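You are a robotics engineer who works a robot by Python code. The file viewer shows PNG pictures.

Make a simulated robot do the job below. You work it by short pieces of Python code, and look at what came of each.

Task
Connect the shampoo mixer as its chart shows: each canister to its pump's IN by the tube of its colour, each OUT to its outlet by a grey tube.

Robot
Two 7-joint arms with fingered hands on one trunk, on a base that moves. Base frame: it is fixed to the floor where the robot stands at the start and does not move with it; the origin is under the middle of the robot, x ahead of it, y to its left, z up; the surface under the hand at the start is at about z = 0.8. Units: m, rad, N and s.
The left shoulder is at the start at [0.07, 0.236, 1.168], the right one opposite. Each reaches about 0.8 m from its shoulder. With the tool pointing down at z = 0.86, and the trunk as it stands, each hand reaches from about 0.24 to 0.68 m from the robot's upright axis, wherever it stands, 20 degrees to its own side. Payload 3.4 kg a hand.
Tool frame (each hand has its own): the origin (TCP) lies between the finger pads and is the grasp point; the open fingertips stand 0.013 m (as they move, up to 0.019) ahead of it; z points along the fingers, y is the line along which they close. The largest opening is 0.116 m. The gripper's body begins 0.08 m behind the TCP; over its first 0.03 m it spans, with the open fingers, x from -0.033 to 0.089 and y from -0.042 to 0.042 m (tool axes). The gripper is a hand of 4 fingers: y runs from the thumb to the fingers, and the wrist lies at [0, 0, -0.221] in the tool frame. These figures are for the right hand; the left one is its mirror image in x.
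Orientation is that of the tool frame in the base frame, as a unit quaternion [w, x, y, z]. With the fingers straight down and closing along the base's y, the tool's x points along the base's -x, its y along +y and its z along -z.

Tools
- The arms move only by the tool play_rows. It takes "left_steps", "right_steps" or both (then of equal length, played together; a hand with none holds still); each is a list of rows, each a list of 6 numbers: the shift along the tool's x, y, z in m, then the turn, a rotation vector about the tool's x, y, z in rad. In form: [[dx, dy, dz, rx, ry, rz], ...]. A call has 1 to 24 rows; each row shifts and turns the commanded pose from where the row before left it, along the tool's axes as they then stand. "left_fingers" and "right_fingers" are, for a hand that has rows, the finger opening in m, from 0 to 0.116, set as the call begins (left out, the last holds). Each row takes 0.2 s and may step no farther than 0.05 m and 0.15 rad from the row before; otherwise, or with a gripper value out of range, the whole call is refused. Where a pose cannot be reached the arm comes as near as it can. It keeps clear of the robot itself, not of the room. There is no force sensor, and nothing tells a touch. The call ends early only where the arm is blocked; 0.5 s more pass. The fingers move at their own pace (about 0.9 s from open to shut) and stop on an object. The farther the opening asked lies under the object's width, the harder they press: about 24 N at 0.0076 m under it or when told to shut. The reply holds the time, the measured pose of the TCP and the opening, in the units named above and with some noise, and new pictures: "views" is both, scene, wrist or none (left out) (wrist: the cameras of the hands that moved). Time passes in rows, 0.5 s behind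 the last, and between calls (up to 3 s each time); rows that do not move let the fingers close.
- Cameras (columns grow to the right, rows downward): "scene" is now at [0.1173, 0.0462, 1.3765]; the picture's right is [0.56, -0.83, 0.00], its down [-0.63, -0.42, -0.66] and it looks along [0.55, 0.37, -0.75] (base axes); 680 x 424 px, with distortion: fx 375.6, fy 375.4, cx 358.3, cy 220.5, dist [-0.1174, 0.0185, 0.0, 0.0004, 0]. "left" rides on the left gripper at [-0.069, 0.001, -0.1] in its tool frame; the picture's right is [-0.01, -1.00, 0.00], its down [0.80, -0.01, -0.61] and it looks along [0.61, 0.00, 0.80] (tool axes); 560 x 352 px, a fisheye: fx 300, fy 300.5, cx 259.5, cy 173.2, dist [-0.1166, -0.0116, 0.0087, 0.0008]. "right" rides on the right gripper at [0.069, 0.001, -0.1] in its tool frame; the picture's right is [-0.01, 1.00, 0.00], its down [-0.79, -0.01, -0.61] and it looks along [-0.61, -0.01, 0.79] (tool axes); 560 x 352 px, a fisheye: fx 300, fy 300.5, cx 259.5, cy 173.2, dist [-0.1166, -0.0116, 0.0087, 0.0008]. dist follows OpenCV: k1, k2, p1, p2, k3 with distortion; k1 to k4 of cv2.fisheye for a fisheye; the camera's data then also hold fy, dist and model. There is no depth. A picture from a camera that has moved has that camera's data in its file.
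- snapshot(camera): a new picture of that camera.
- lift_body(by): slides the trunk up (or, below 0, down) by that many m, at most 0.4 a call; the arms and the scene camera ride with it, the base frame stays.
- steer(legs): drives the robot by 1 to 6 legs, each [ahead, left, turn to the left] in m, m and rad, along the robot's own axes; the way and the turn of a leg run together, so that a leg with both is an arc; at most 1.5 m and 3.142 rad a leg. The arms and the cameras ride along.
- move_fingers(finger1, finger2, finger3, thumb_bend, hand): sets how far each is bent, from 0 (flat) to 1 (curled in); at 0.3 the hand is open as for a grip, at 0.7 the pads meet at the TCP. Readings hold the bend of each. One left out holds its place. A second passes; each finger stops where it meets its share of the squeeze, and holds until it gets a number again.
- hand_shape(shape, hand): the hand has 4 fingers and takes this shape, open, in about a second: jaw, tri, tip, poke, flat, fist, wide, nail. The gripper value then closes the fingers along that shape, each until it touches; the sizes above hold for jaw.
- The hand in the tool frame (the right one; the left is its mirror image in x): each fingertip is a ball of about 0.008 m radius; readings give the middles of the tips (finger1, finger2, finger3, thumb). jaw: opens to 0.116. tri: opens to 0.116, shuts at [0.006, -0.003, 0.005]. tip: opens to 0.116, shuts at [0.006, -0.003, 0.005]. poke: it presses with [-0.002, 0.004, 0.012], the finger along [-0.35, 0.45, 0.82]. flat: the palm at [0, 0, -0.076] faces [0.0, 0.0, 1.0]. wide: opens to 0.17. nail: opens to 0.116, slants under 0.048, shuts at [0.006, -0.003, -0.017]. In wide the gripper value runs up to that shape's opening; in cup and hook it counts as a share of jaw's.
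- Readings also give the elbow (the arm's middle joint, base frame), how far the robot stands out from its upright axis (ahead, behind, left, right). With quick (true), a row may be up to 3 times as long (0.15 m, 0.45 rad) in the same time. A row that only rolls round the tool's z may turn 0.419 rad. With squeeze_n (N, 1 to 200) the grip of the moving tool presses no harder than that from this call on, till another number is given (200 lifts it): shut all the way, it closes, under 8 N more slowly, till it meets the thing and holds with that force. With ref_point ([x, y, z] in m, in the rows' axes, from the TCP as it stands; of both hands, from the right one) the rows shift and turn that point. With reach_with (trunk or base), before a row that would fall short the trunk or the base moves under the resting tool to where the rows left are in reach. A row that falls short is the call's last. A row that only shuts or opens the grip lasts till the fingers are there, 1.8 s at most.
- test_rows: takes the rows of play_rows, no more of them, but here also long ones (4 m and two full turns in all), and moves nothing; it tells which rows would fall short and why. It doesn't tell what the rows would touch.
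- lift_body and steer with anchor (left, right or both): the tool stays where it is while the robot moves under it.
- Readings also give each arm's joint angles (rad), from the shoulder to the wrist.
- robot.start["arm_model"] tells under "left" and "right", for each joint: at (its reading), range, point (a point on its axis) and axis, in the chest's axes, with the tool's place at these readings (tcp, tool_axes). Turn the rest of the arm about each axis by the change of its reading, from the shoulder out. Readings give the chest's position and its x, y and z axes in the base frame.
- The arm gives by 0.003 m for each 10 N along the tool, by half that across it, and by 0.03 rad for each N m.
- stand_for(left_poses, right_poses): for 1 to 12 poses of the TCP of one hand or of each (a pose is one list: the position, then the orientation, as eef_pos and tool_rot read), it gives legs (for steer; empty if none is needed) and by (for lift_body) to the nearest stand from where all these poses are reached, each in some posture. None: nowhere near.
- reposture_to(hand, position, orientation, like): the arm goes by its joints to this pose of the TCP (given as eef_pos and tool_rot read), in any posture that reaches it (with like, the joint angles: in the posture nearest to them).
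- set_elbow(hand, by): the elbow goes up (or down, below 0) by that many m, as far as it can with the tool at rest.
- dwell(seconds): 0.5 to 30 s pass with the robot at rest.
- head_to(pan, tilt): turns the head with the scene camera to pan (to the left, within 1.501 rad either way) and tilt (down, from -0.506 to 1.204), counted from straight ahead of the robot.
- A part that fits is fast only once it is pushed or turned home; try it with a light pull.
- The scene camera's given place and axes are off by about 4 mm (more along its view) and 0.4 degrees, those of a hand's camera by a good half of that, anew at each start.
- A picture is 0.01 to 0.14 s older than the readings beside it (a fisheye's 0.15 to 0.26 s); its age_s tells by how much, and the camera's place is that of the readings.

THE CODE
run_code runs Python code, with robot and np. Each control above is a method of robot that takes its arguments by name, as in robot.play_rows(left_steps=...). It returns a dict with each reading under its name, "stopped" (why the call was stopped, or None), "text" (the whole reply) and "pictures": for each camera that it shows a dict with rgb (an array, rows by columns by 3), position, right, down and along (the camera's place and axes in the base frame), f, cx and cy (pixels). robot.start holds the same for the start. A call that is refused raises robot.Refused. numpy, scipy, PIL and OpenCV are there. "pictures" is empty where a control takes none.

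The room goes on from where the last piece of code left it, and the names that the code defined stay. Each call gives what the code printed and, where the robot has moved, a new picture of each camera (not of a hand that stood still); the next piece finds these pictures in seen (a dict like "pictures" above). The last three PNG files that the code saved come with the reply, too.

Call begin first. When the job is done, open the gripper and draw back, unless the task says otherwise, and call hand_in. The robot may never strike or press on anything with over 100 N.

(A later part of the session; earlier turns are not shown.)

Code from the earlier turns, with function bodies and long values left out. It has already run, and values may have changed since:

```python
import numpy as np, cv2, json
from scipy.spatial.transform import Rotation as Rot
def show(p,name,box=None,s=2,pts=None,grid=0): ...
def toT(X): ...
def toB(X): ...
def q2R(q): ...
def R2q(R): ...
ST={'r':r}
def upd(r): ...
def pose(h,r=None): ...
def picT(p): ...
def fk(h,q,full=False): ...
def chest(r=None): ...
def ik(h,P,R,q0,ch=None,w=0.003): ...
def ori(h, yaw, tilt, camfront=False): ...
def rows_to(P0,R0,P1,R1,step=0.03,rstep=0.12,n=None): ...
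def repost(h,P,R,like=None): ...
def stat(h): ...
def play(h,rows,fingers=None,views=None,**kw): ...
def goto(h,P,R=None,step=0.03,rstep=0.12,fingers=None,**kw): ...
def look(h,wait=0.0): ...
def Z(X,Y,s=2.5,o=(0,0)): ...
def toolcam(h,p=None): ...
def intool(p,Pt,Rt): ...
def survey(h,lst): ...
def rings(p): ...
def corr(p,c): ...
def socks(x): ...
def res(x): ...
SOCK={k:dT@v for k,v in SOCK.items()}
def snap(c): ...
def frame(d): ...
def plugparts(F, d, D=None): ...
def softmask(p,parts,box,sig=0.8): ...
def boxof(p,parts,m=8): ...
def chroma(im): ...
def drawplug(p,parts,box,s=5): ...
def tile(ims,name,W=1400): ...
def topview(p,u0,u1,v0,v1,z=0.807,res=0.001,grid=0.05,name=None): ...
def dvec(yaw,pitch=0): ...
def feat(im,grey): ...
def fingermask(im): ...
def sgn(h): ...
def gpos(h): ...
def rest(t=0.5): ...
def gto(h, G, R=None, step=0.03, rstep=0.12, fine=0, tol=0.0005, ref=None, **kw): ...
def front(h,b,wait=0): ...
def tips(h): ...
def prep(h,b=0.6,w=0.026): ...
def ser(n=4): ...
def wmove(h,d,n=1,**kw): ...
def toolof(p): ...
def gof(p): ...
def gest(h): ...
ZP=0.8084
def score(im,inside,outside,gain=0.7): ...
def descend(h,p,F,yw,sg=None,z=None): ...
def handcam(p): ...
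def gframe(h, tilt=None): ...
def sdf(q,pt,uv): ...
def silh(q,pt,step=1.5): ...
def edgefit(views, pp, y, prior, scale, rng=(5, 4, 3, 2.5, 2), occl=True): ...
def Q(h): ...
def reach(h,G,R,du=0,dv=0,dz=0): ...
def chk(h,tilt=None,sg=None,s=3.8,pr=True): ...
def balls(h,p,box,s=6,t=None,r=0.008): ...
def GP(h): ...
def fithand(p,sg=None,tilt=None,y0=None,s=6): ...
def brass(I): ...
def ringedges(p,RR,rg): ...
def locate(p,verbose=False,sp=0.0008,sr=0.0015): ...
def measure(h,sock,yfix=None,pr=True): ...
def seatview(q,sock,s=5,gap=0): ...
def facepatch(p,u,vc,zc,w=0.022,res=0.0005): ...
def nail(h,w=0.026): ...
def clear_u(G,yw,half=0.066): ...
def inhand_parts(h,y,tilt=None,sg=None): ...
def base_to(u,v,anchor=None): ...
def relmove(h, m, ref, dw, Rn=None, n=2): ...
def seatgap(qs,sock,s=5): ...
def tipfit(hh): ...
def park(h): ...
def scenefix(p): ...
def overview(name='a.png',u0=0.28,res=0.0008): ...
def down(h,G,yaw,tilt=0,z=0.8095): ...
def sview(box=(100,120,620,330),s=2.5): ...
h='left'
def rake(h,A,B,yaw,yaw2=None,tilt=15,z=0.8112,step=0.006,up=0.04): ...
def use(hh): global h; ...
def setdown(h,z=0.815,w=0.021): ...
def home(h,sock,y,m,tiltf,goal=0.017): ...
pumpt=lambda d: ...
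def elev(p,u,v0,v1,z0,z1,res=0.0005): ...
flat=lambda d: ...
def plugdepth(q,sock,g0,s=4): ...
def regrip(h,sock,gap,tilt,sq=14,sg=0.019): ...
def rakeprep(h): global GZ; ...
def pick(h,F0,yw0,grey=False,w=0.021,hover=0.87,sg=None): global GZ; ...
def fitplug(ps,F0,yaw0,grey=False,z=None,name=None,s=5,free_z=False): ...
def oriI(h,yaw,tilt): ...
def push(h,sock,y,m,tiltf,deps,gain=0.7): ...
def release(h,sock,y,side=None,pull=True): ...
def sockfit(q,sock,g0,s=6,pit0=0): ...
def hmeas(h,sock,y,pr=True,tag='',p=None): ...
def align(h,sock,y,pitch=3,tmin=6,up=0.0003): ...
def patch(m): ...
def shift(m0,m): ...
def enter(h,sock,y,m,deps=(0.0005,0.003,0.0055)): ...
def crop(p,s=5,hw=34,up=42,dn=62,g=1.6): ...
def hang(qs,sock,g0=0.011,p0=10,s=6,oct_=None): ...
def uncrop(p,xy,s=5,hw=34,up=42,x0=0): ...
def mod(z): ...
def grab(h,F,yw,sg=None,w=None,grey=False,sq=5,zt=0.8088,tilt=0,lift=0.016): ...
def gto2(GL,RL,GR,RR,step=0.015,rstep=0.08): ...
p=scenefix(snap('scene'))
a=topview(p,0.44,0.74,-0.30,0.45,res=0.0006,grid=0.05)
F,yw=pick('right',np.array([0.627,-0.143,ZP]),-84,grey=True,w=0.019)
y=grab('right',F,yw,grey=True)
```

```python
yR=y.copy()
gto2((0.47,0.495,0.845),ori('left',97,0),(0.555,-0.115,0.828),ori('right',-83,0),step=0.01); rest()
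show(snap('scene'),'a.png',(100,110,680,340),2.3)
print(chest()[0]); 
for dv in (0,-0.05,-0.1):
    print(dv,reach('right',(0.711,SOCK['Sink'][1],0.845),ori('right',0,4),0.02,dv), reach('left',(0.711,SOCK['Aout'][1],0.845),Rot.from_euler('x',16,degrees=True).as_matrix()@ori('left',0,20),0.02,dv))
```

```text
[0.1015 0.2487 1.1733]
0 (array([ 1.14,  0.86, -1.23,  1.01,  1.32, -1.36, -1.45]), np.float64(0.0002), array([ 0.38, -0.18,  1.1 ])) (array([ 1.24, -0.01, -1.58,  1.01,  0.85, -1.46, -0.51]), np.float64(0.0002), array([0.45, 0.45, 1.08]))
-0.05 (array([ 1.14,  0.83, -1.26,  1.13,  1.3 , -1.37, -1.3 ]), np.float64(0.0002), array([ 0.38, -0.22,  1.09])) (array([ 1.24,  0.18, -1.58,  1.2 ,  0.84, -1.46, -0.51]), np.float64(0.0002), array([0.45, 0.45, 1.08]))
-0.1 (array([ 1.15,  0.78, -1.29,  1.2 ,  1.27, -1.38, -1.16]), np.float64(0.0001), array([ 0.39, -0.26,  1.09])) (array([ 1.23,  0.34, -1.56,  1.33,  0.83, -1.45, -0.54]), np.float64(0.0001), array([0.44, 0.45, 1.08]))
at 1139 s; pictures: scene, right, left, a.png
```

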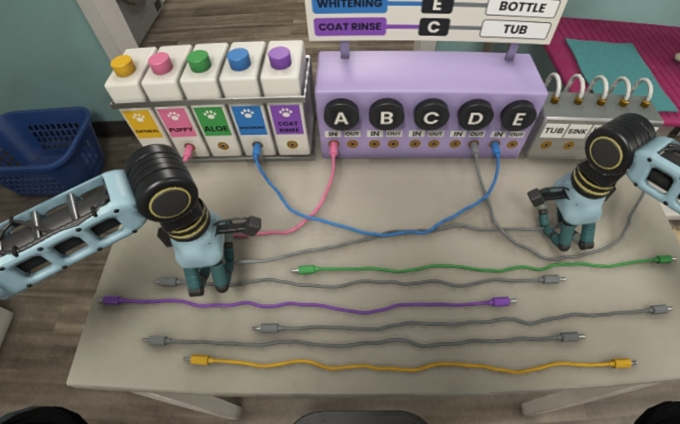

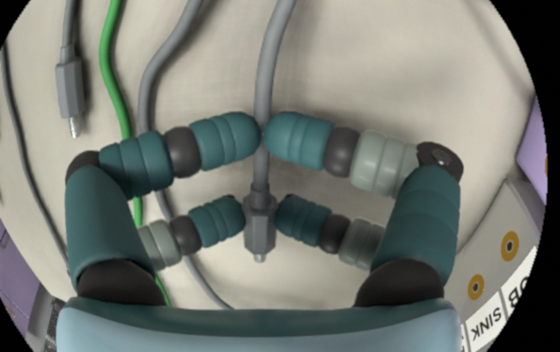

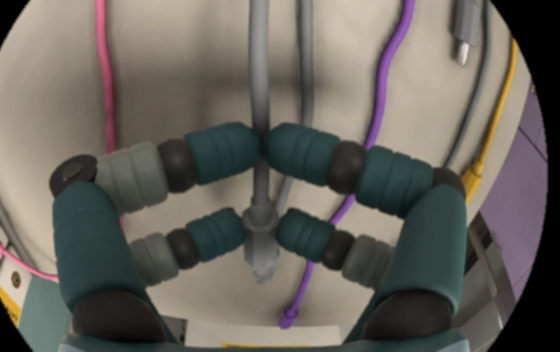

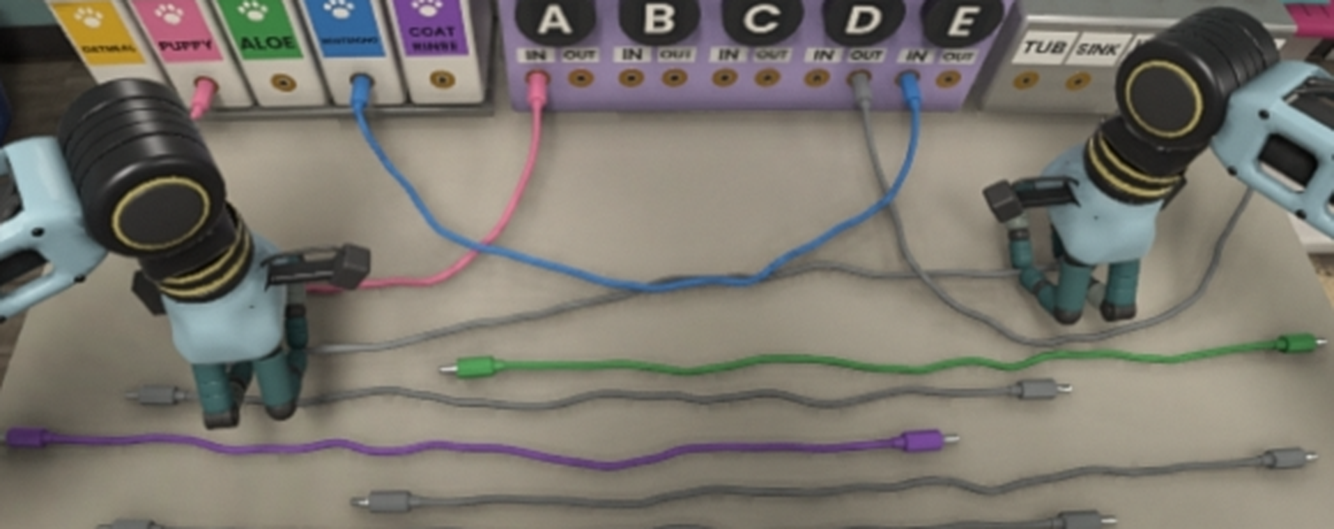

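```python
gto2((0.465,0.50,0.85),ori('left',88,0),(0.54,-0.118,0.83),ori('right',-72,0),step=0.008,rstep=0.05); rest()
a1=show(snap('scene'),None,(100,110,680,340),2.2)
gto2((0.52,0.46,0.865),ori('left',65,0),(0.575,-0.13,0.84),ori('right',-55,0),step=0.008,rstep=0.05); rest()
tile([a1,show(snap('scene'),None,(100,110,680,340),2.2)],'a.png')
```

```text
at 1147 s; pictures: scene, right, left, a.png
```

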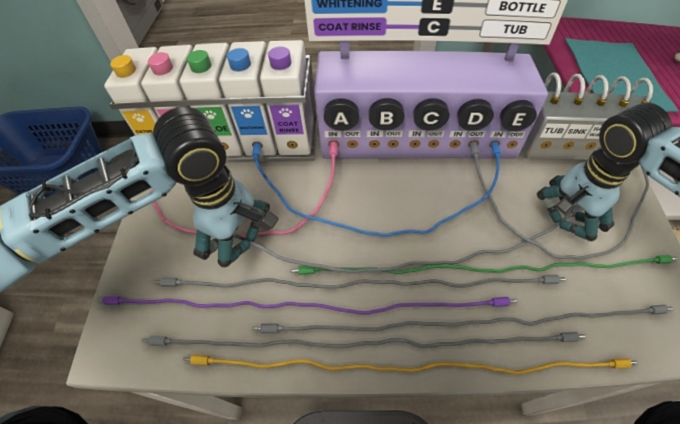

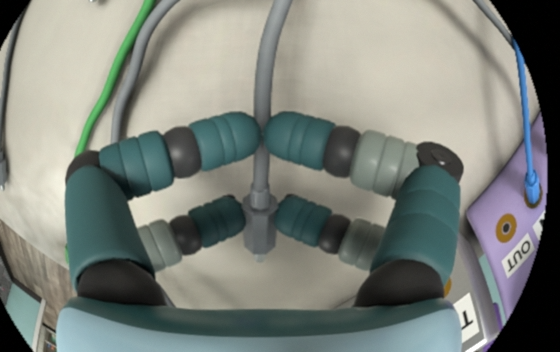

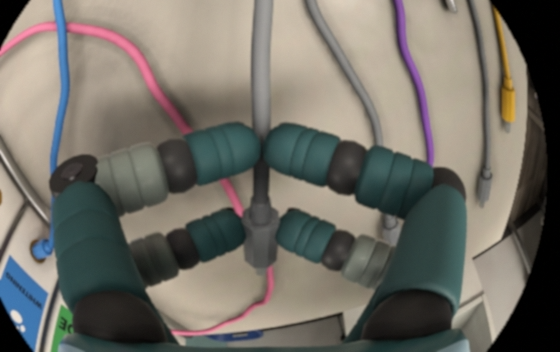

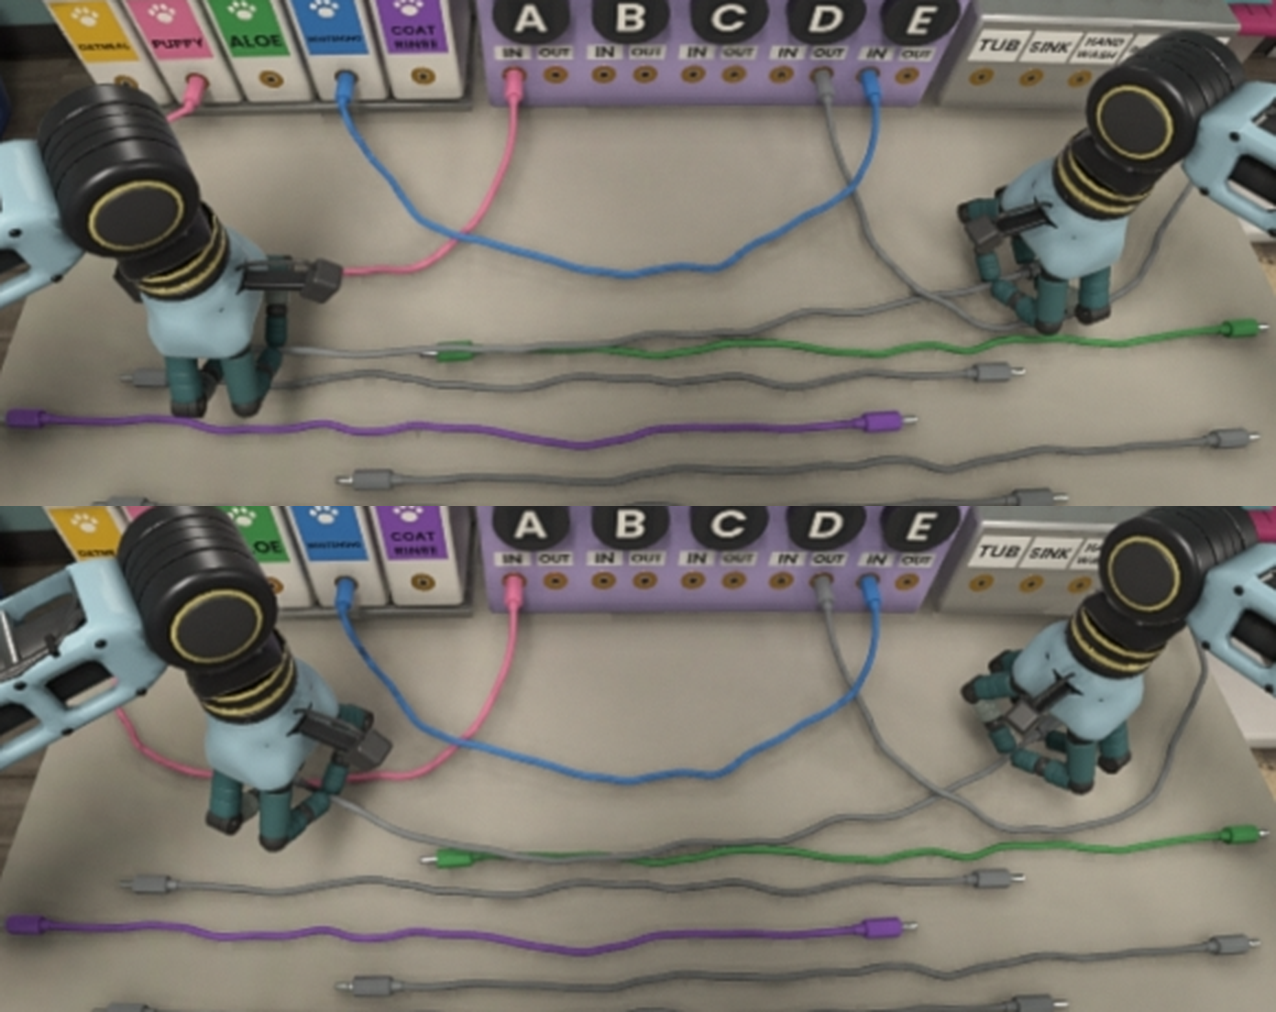

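```python
gto2((0.56,0.41,0.93),ori('left',50,0),(0.615,-0.15,0.86),ori('right',-35,0),step=0.012,rstep=0.06)
gto2((0.63,0.29,0.90),ori('left',15,3),(0.650,SOCK['Sink'][1],0.855),ori('right',0,5),step=0.012,rstep=0.06); rest()
base_to(0.125,0.17,anchor='both'); rest()
use('right'); ROLL=0
p,y,tipT,d,im=chk(h,0); tile([im,crop(snap('left'),4)],'a.png')
```

```text
base [0.1257 0.1705 1.1723] 0.003
t 1155.3 plug [-0.2 -0.2 -0.8] [-0.5 -1.5] sep 26.6 tipz [-19.  -17.6] tipy [ 13.8 -12.8]
at 1155 s; pictures: scene, right, left, a.png
```

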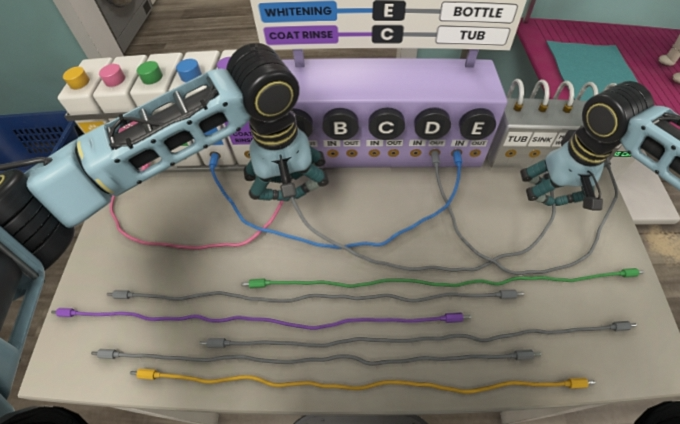

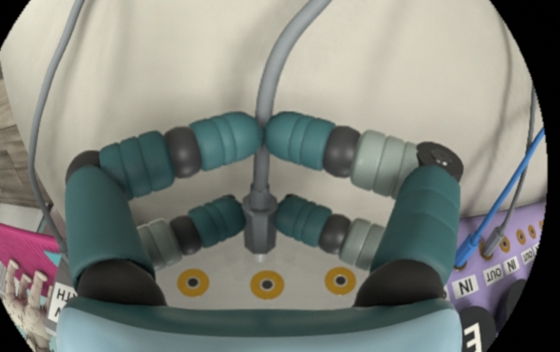

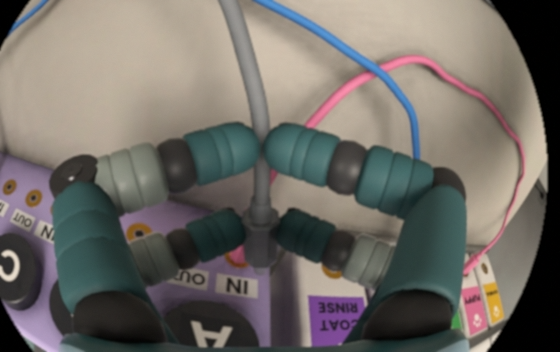

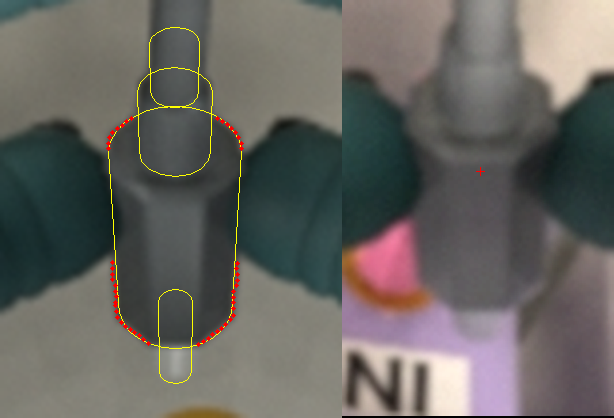

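```python
m,y,ims=align(h,'Sink',y)
tile(ims,'a.png')
```

```text
refit [-0.2 -0.2 -0.8] [-0.3 -1.7]
a0 depth -7.4 tip [-0.4  0. ] C [-0.4 -2.3] tilt 5.9 edges 139 sep 26.6
a1 depth -3.5 tip [0.1 0. ] C [ 0.2 -2.3] tilt 6.0 edges 128 sep 26.6
a2 depth -1.2 tip [ 0.7 -0.1] C [ 0.8 -2.5] tilt 6.0 edges 124 sep 26.6
a3 depth -2.0 tip [-0.6  0.5] C [-0.5 -1.8] tilt 5.9 edges 123 sep 26.6
at 1163 s; pictures: scene, right, a.png
```

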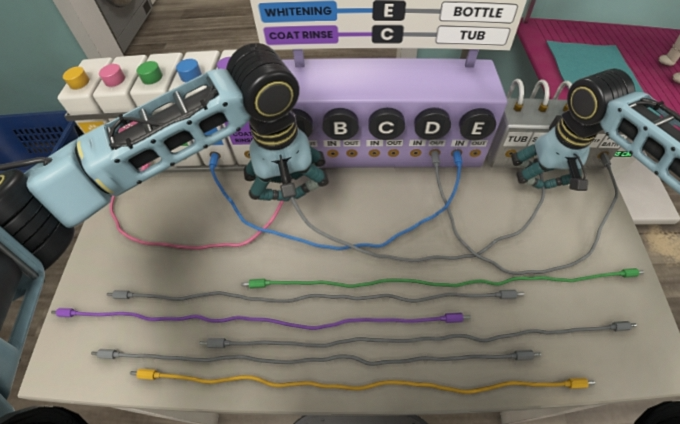

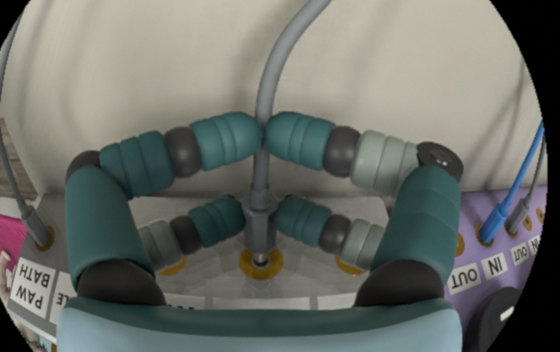

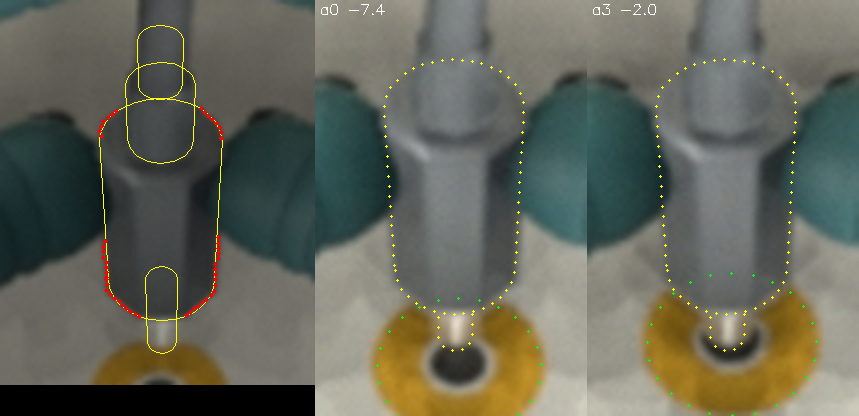

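```python
def seat(h,sock,y,m,tiltf,sq=14,goal=0.0165):
    m,ims,ok=enter(h,sock,y,m); ims=ims[-1:]
    if not ok: print('NOT ENTERED'); return m,ims,False
    play(h,[[0]*6],fingers=0.0,squeeze_n=sq); rest(0.5); c0=m['c0']; m=hmeas(h,sock,y,tag='sq'); m['c0']=c0; m0=m
    for d in (0.0075,0.0098):
        m,im=push(h,sock,y,m,tiltf,(d,)); s=shift(m0,m); print('   shift',s)
        if abs(s[1])>3: print('SLIP'); return m,ims+im,False
    ims+=im; m,im=home(h,sock,y,m,tiltf,goal=goal); print('   shift',shift(m0,m)); return m,ims+im[-3:],True
def finish(h,sock,y,side=None):
    play(h,[[0]*6],fingers=0.0,squeeze_n=5); return release(h,sock,y,side)
m,ims,ok=seat(h,'Sink',y,m,flat); tile(ims,'a.png'); print(ok)
```

```text
p0 depth 0.2 tip [0.5 0.7] C [ 0.3 -1.8] tilt 6.3 edges 111 sep 26.6
   shift (np.int64(0), np.int64(0), 0.99)
p3 depth 2.7 tip [0.1 0.4] C [ 0.2 -1.9] tilt 6.0 edges 104 sep 26.6
   shift (np.int64(0), np.int64(0), 0.98)
p6 depth 5.2 tip [0.1 0.8] C [ 0.2 -1.6] tilt 6.0 edges 95 sep 26.6
   shift (np.int64(0), np.int64(0), 0.98)
sq depth 5.8 tip [-0.1  0.6] C [ 0.  -1.7] tilt 5.9 edges 95 sep 24.2
p8 depth 6.7 tip [-0.5  0.2] C [-0.7 -1.2] tilt 4.3 edges 91 sep 24.2
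   shift (np.int64(0), np.int64(0), 0.97)
p10 depth 8.6 tip [-0.9  1.4] C [-0.8  0.2] tilt 3.9 edges 94 sep 24.2
   shift (np.int64(0), np.int64(0), 0.97)
p12 depth 11.6 tip [-0.3  0.6] C [-0.2 -0.7] tilt 4.0 edges 87 sep 24.2
p14 depth 14.0 tip [0.  1.3] C [-0.  -0.1] tilt 4.1 edges 88 sep 24.2
p17 depth 14.6 tip [0.1 1.5] C [0.2 0.3] tilt 3.8 edges 86 sep 24.2
p18 depth 15.7 tip [0.1 1.6] C [0.1 0.1] tilt 4.4 edges 94 sep 24.2
p18 depth 17.0 tip [-0.   1.2] C [0. 0.] tilt 3.9 edges 95 sep 24.2
   shift (np.int64(0), np.int64(-4), 0.91)
True
at 1177 s; pictures: scene, right, a.png
```

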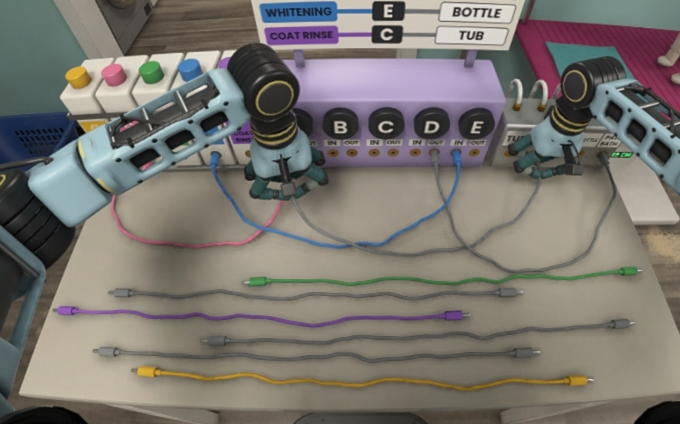

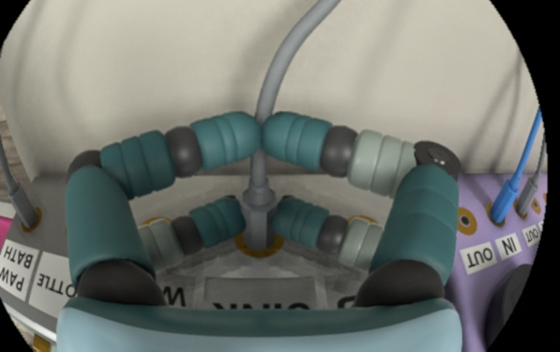

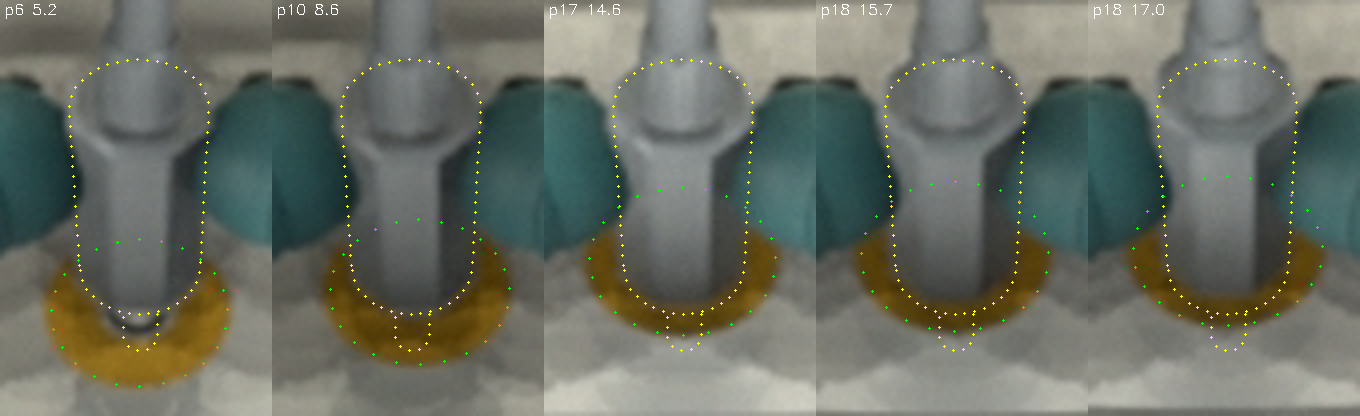

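```python
yy,ims=finish(h,'Sink',y)
gto('right',(0.58,-0.18,0.96),None)
use('left'); ROLL=16
S=SOCK['Aout']; gto(h,(0.645,S[1],0.865),oriI(h,0,6),step=0.012,rstep=0.06); rest()
p,y,tipT,d,im=chk(h,0); tile(ims+[im],'a.png')
```

```text
pull: hand came back 1.6 of 5 mm
Sink gap mm -0.7 yaw,pitch [-0.3  2.1] edges [54, 56]
t 1191.5 plug [-0.2  0.  -0.6] [ 0.3 -0.7] sep 26.8 tipz [-17.9 -17.5] tipy [ 13.4 -13.4]
at 1192 s; pictures: scene, right, left, a.png
```

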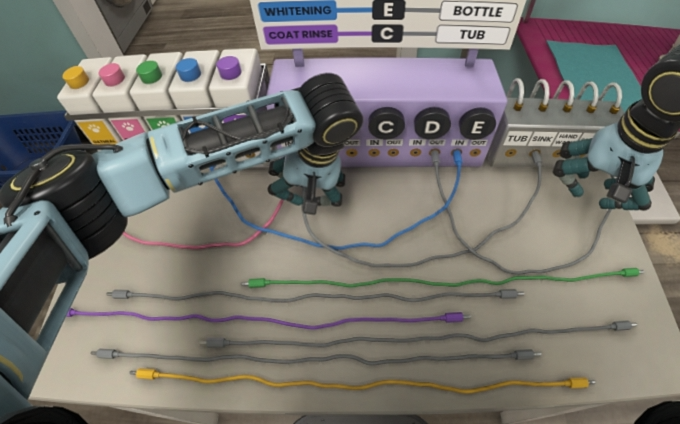

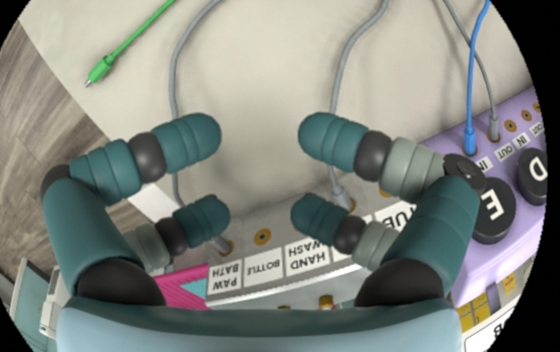

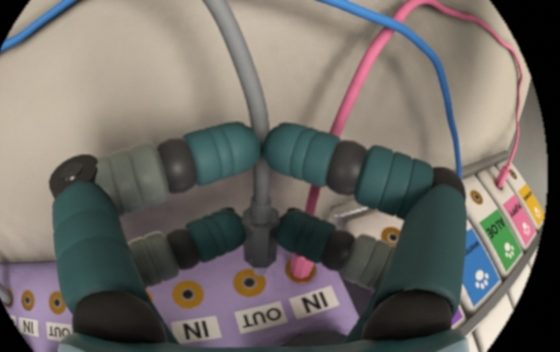

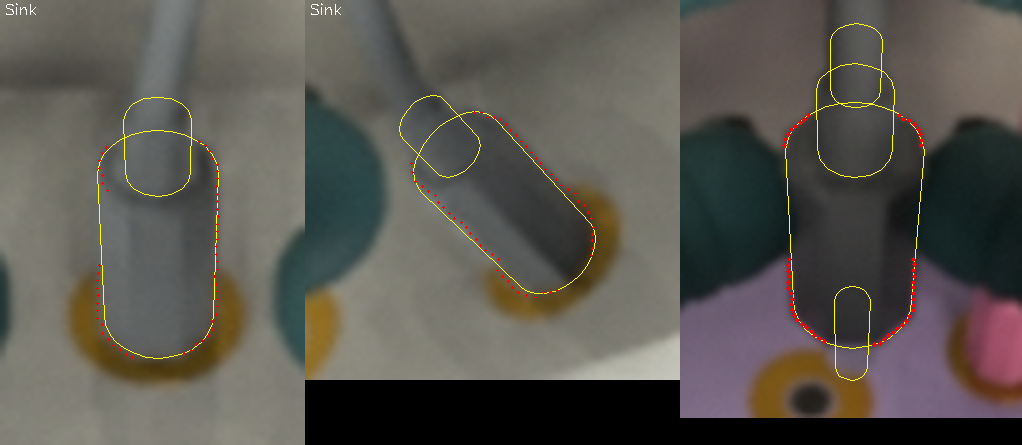

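```python
m,y,ims=align(h,'Aout',y); tile(ims,'a.png'); print(ST['sg'])
```

```text
refit [-0.1  0.5  0.3] [-1.8 -4.6]
a0 depth -7.1 tip [ 0.3 -1.2] C [ 0.8 -2.7] tilt 7.5 edges 154 sep 26.8
a1 depth -3.4 tip [-0.8 -0.4] C [-0.4 -1.9] tilt 7.5 edges 144 sep 26.8
a2 depth -2.2 tip [0.3 0.8] C [ 0.7 -0.6] tilt 7.4 edges 138 sep 26.8
0.01648432801340825
at 1199 s; pictures: scene, left, a.png
```

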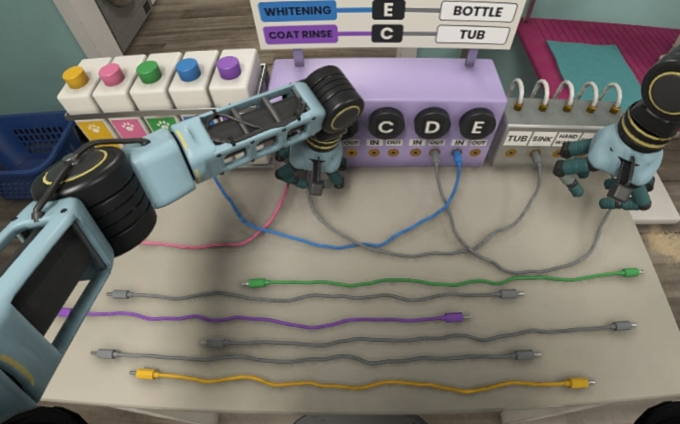

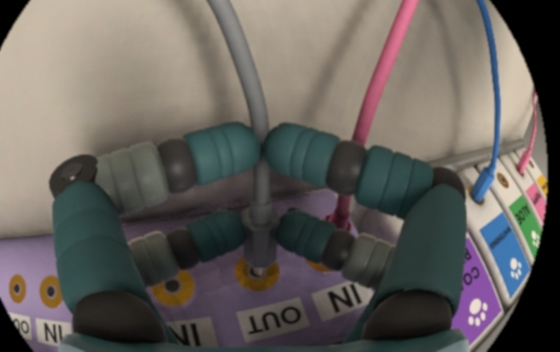

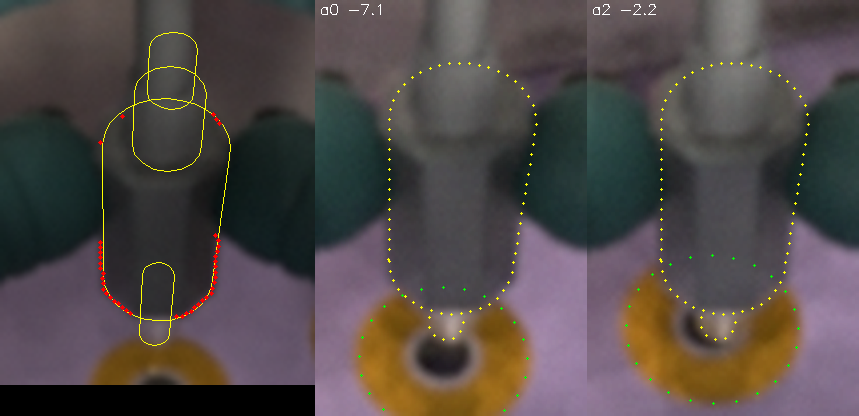

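```python
def centre(h,sock,y,t0,up=0.0003,back=-0.0025,n=5):
    m=hmeas(h,sock,y,pr=False); relmove(h,m,m['tipT'],np.array([back-0.0005,0,up])-m['tip'],oriI(h,-y[3],t0))
    for i in range(n):
        m=hmeas(h,sock,y,tag='a%d'%i); e=m['tip']-[0,0,up]
        if e[0]>back-0.001 and np.hypot(e[1],e[2])<0.0006: break
        relmove(h,m,m['tipT'],np.array([back,0,0])-e*[1,0.8,0.8])
    m['t0']=t0; return m
y=np.array([-0.0002,0.0,-0.0006,0.3,-0.9])
m=centre(h,'Aout',y,6); tile([m['im'],crop(m['p'],6)],'a.png')
```

```text
a0 depth -2.8 tip [ 0.6 -0. ] C [ 1.2 -2.6] tilt 5.9 edges 142 sep 26.8
a1 depth -2.7 tip [ 0.5 -0.7] C [ 1.1 -3.3] tilt 6.0 edges 144 sep 26.8
a2 depth -2.7 tip [-0.4 -0.2] C [ 0.2 -2.9] tilt 5.9 edges 146 sep 26.8
a3 depth -2.6 tip [0.5 1.1] C [ 1.1 -1.6] tilt 5.9 edges 139 sep 26.8
a4 depth -1.4 tip [-0.5  0.4] C [ 0.1 -2.3] tilt 5.9 edges 137 sep 26.8
at 1204 s; pictures: scene, a.png
```

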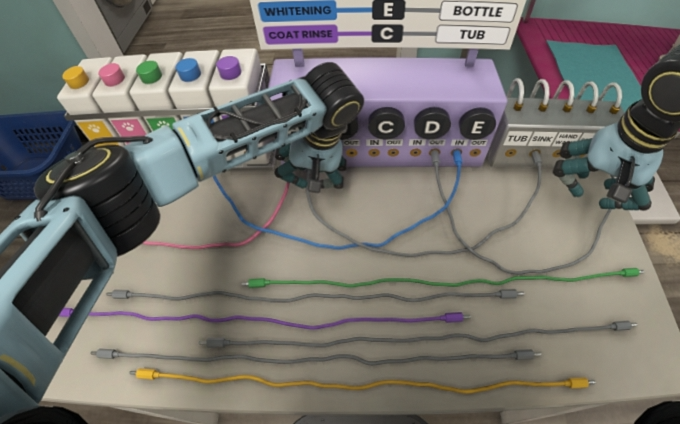

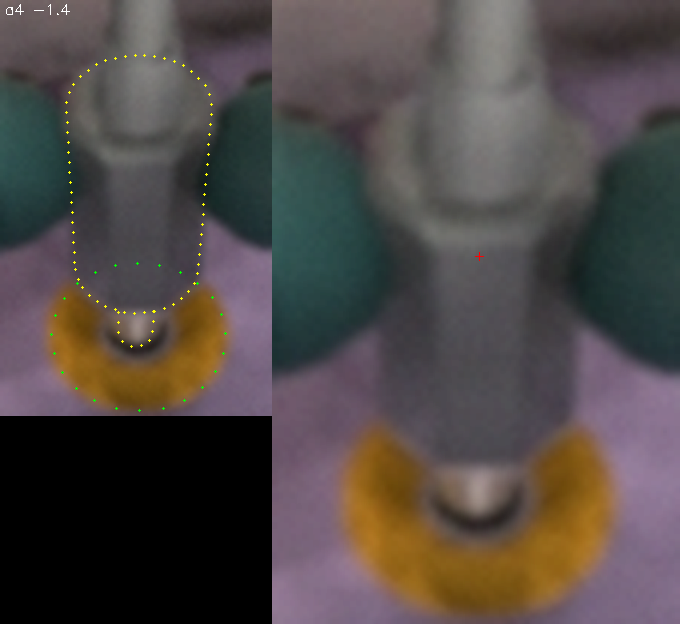

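```python
def pumps(d): return min(21,max(6,1100*(d+0.0185-ST['sg'])+1))
def enter(h,sock,y,m,deps=(0.0005,0.003,0.0055),tiltf=None):
    m0=m; t0=m['t0']; ims=[]; ok=True
    for d in deps:
        m,im=push(h,sock,y,m,lambda d:max(t0,tiltf(d)-1 if tiltf else 0),(d,),gain=0.5); ims+=im; s=shift(m0,m); print('   shift',s)
        if abs(s[1])>3: ok=False; break
    m['t0']=t0; return m,ims,ok
def seat(h,sock,y,m,tiltf,sq=14,goal=0.0155):
    m,ims,ok=enter(h,sock,y,m,tiltf=tiltf); ims=ims[-1:]
    if not ok: print('NOT ENTERED'); return m,ims,False
    play(h,[[0]*6],fingers=0.0,squeeze_n=sq); rest(0.5); c0=m['c0']; m=hmeas(h,sock,y,tag='sq'); m['c0']=c0; m0=m
    for d in (0.0075,0.0098):
        m,im=push(h,sock,y,m,tiltf,(d,)); s=shift(m0,m); print('   shift',s)
        if abs(s[1])>3: print('SLIP'); return m,ims+im,False
    ims+=im; m,im=home(h,sock,y,m,tiltf,goal=goal); print('   shift',shift(m0,m)); return m,ims+im[-3:],True
m,ims,ok=seat(h,'Aout',y,m,pumps); tile(ims,'a.png'); print(ok)
```

```text
p0 depth 0.2 tip [-1.9  0. ] C [-1.  -2.6] tilt 6.1 edges 126 sep 26.8
   shift (np.int64(0), np.int64(0), 0.99)
p3 depth 2.3 tip [-0.7 -0.5] C [ 0.1 -3.1] tilt 6.0 edges 129 sep 26.8
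   shift (np.int64(0), np.int64(0), 0.98)
p6 depth 4.4 tip [-0.5  1.9] C [ 0.4 -2.1] tilt 8.5 edges 124 sep 26.8
   shift (np.int64(0), np.int64(0), 0.95)
sq depth 4.5 tip [-0.6  1.8] C [ 0.3 -2.2] tilt 8.5 edges 123 sep 22.9
p8 depth 7.6 tip [-1.3  4.1] C [ 0.4 -1.2] tilt 11.1 edges 114 sep 22.9
   shift (np.int64(0), np.int64(0), 0.9)
p10 depth 9.0 tip [-1.7  6.6] C [ 0.3 -0.1] tilt 14.0 edges 112 sep 22.9
   shift (np.int64(-1), np.int64(0), 0.68)
p12 depth 10.4 tip [-1.9  8.2] C [0.5 0.1] tilt 16.6 edges 107 sep 22.9
p14 depth 14.8 tip [-2.6  9.7] C [0.1 0.3] tilt 19.2 edges 108 sep 22.9
p17 depth 15.7 tip [-3. 11.] C [-0.1  0.7] tilt 21.0 edges 101 sep 22.9
   shift (np.int64(-6), np.int64(-5), 0.55)
True
at 1217 s; pictures: scene, left, a.png
```

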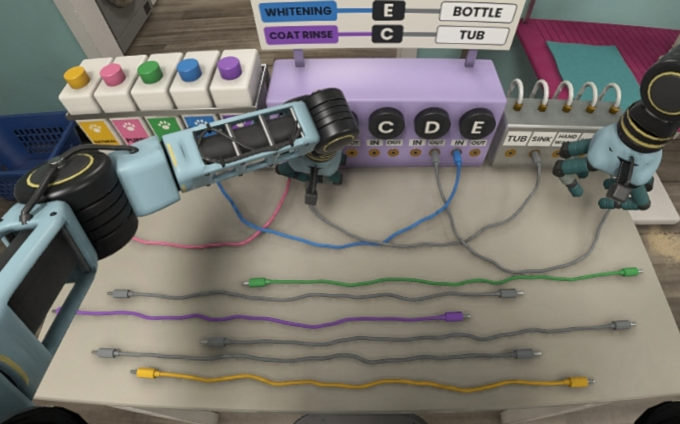

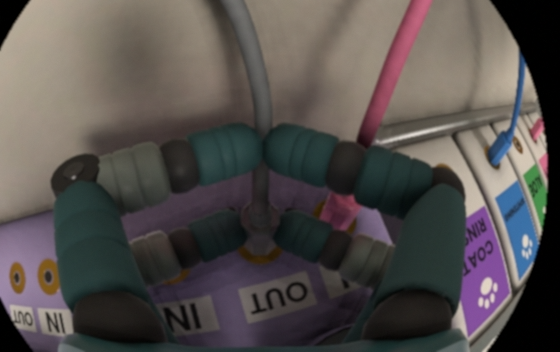

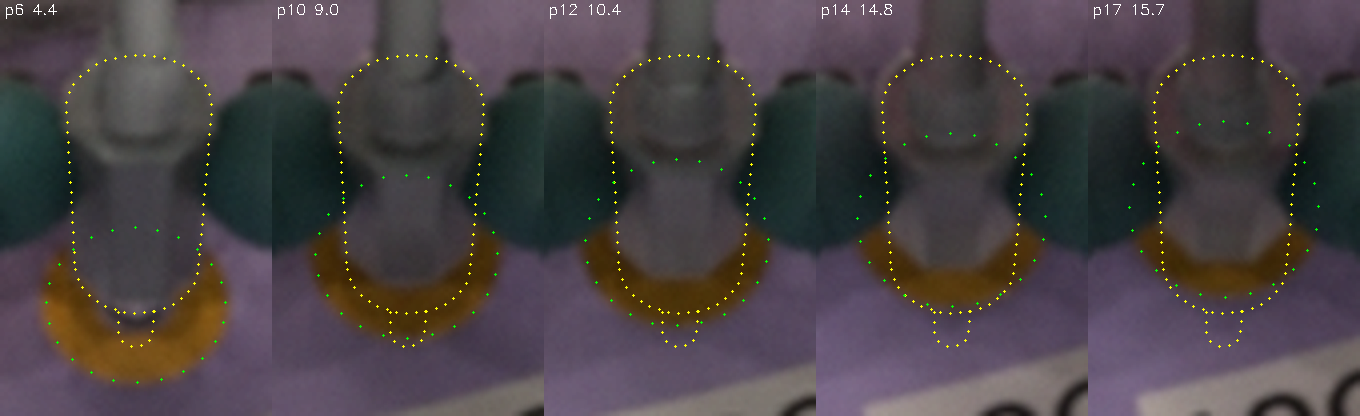

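```python
yy,ims=finish(h,'Aout',y,side=-30); tile(ims,'a.png')
```

```text
pull: hand came back 1.2 of 5 mm
Aout gap mm -0.5 yaw,pitch [1.9 2.6] edges [40, 46]
at 1227 s; pictures: scene, left, a.png
```

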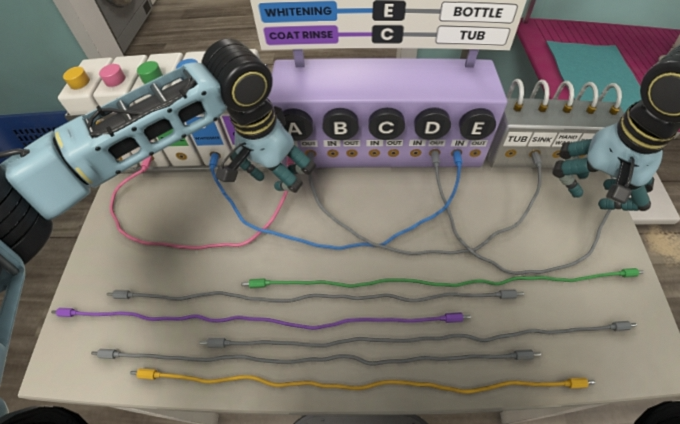

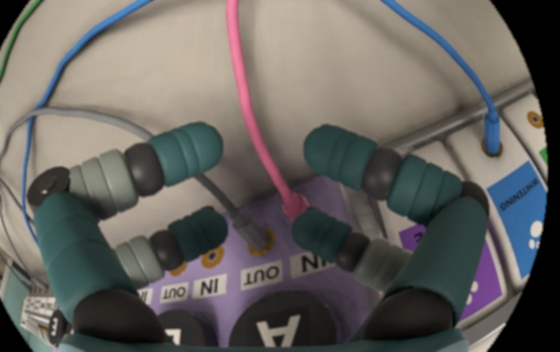

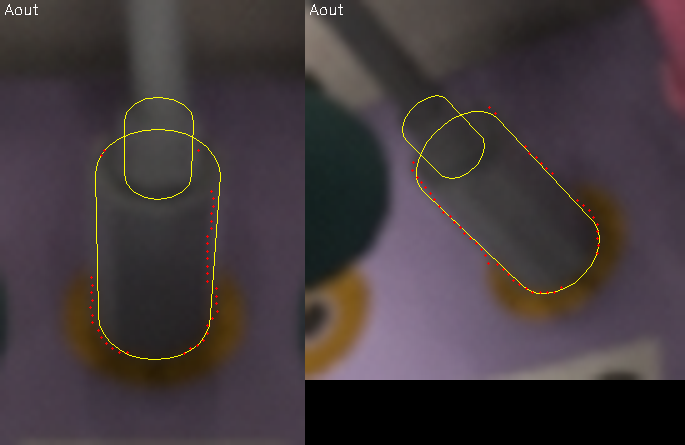

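```python
ROLL=0
gto('left',(0.60,0.30,0.93),ori('left',0,0))
print(reach('left',(0.484,0.33,0.91),ori('left',92,0)),reach('right',(0.493,-0.30,0.91),ori('right',-87,0)))
F,yw=pick('left',np.array([0.484,0.350,ZP]),93,w=0.017)
```

```text
(array([ 0.92,  0.8 , -1.1 ,  2.2 ,  1.19, -1.79,  1.28]), np.float64(0.0001), array([0.37, 0.58, 1.06])) (array([ 1.  ,  1.67, -1.21,  1.96,  1.54, -1.35,  0.25]), np.float64(0.0), array([ 0.2 , -0.34,  1.18]))
plug [0.4802 0.3512 0.8084] 95.1 max u 0.564 half 0.0162
at 1235 s; pictures: scene, left, a.png
```

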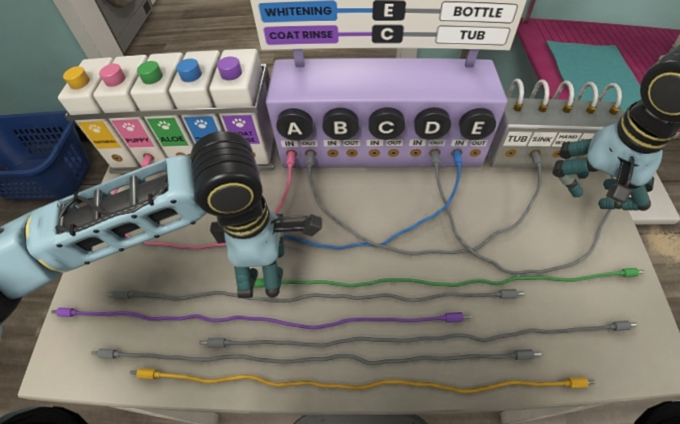

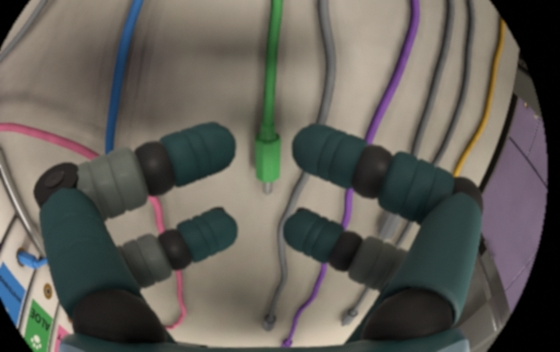

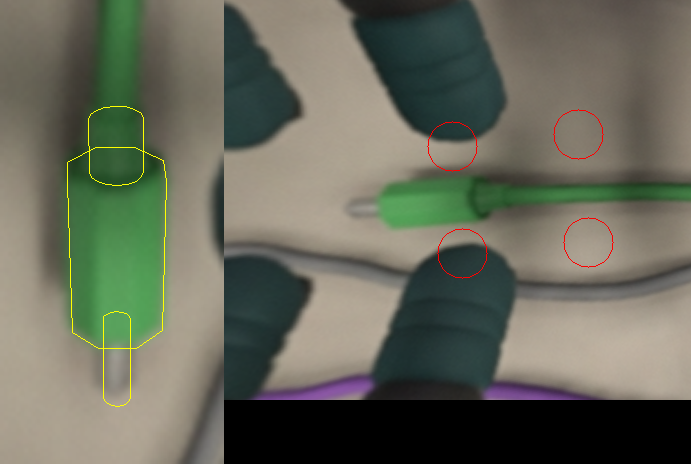

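```python
SG=0.019
yL=grab('left',F,yw,lift=0.012)
```

```text
down at [0.4826 0.3306 0.8089] plug [0.4808 0.3491 0.8084] 94.9 hand yaw 95.7 sg 0.0181 lat 0.0005
sep on table 25.9
t 1243.1 plug [-0.2 -0.2  0.3] [ 0.4 -1.3] sep 25.9 tipz [-18.1 -18.4] tipy [ 12.7 -13.2]
at 1243 s; pictures: scene, left, a.png
```

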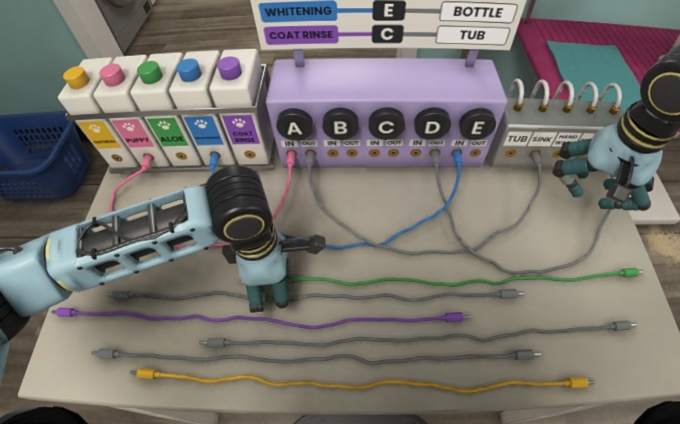

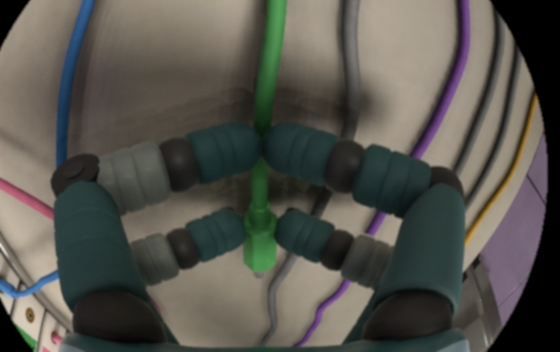

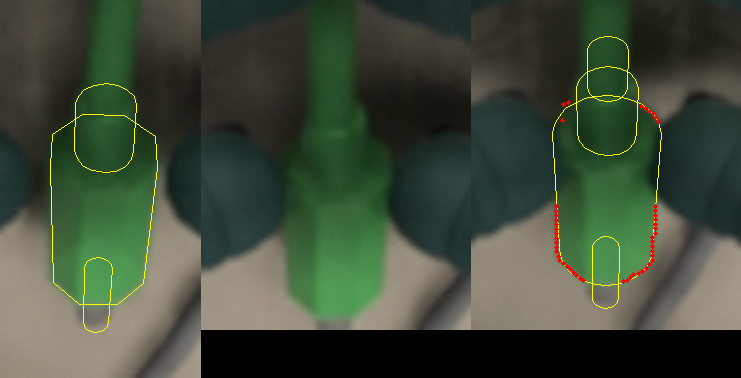

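```python
F,yw=pick('right',np.array([0.493,-0.314,ZP]),-87,w=0.019); pk=ST['pk']
if np.hypot(F[0]-0.493,F[1]+0.314)<0.012:
    yR=grab('right',F,yw); tile(pk+ST['gr'],'a.png')
```

```text
plug [ 0.4915 -0.3086  0.8084] -88.3 max u 0.570 half 0.0176
down at [ 0.4911 -0.2897  0.809 ] plug [ 0.4925 -0.3085  0.8084] -88.6 hand yaw -88.8 sg 0.0189 lat 0.0012
sep on table 25.2
t 1256.3 plug [-0.2 -0.2 -0.3] [ 0.1 -0. ] sep 25.2 tipz [-18.  -18.5] tipy [ 12.6 -12.6]
at 1256 s; pictures: scene, right, a.png
```

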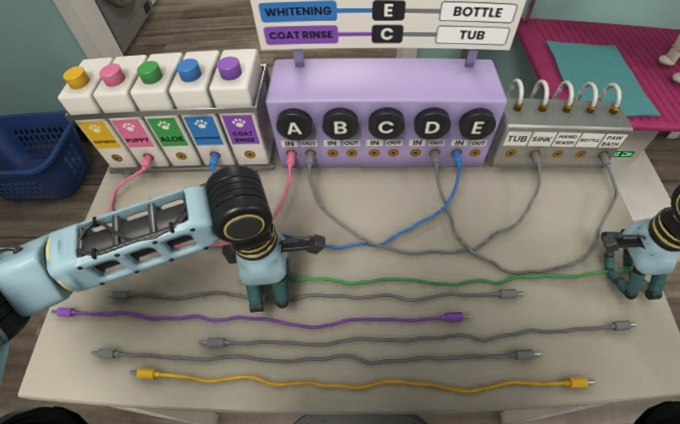

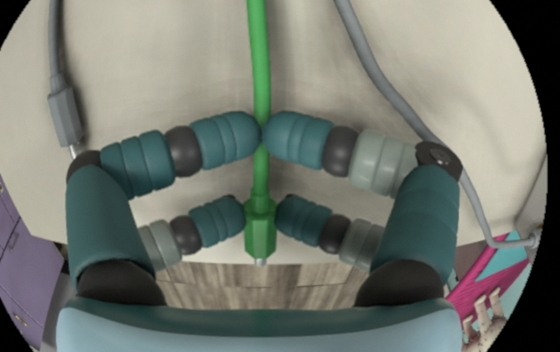

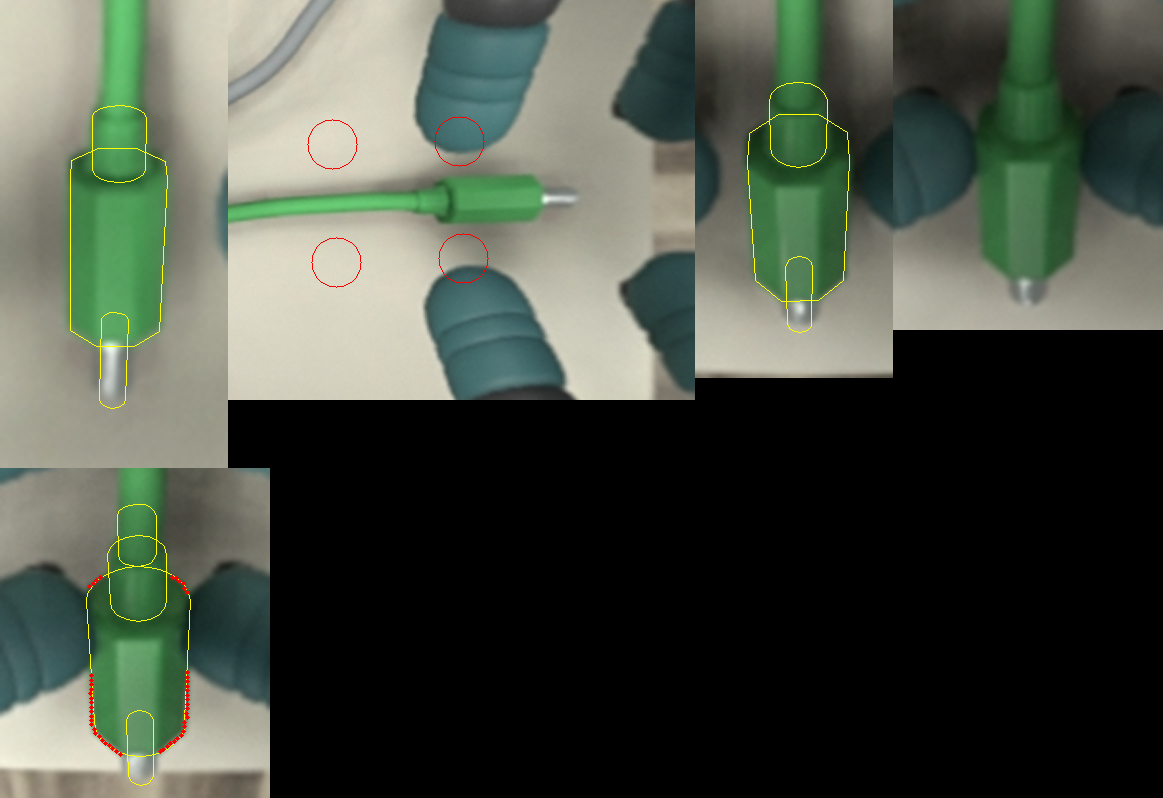

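```python
gl,gr=gpos('left'),gpos('right')
gto2(gl+[-0.003,-0.002,0.012],None,gr+[-0.012,0.002,0.010],None,step=0.006)
gto2((0.485,0.322,0.93),ori('left',85,0),(0.485,-0.278,0.93),ori('right',-82,0),step=0.015); rest()
```

```text
at 1260 s; pictures: scene, right, left
```

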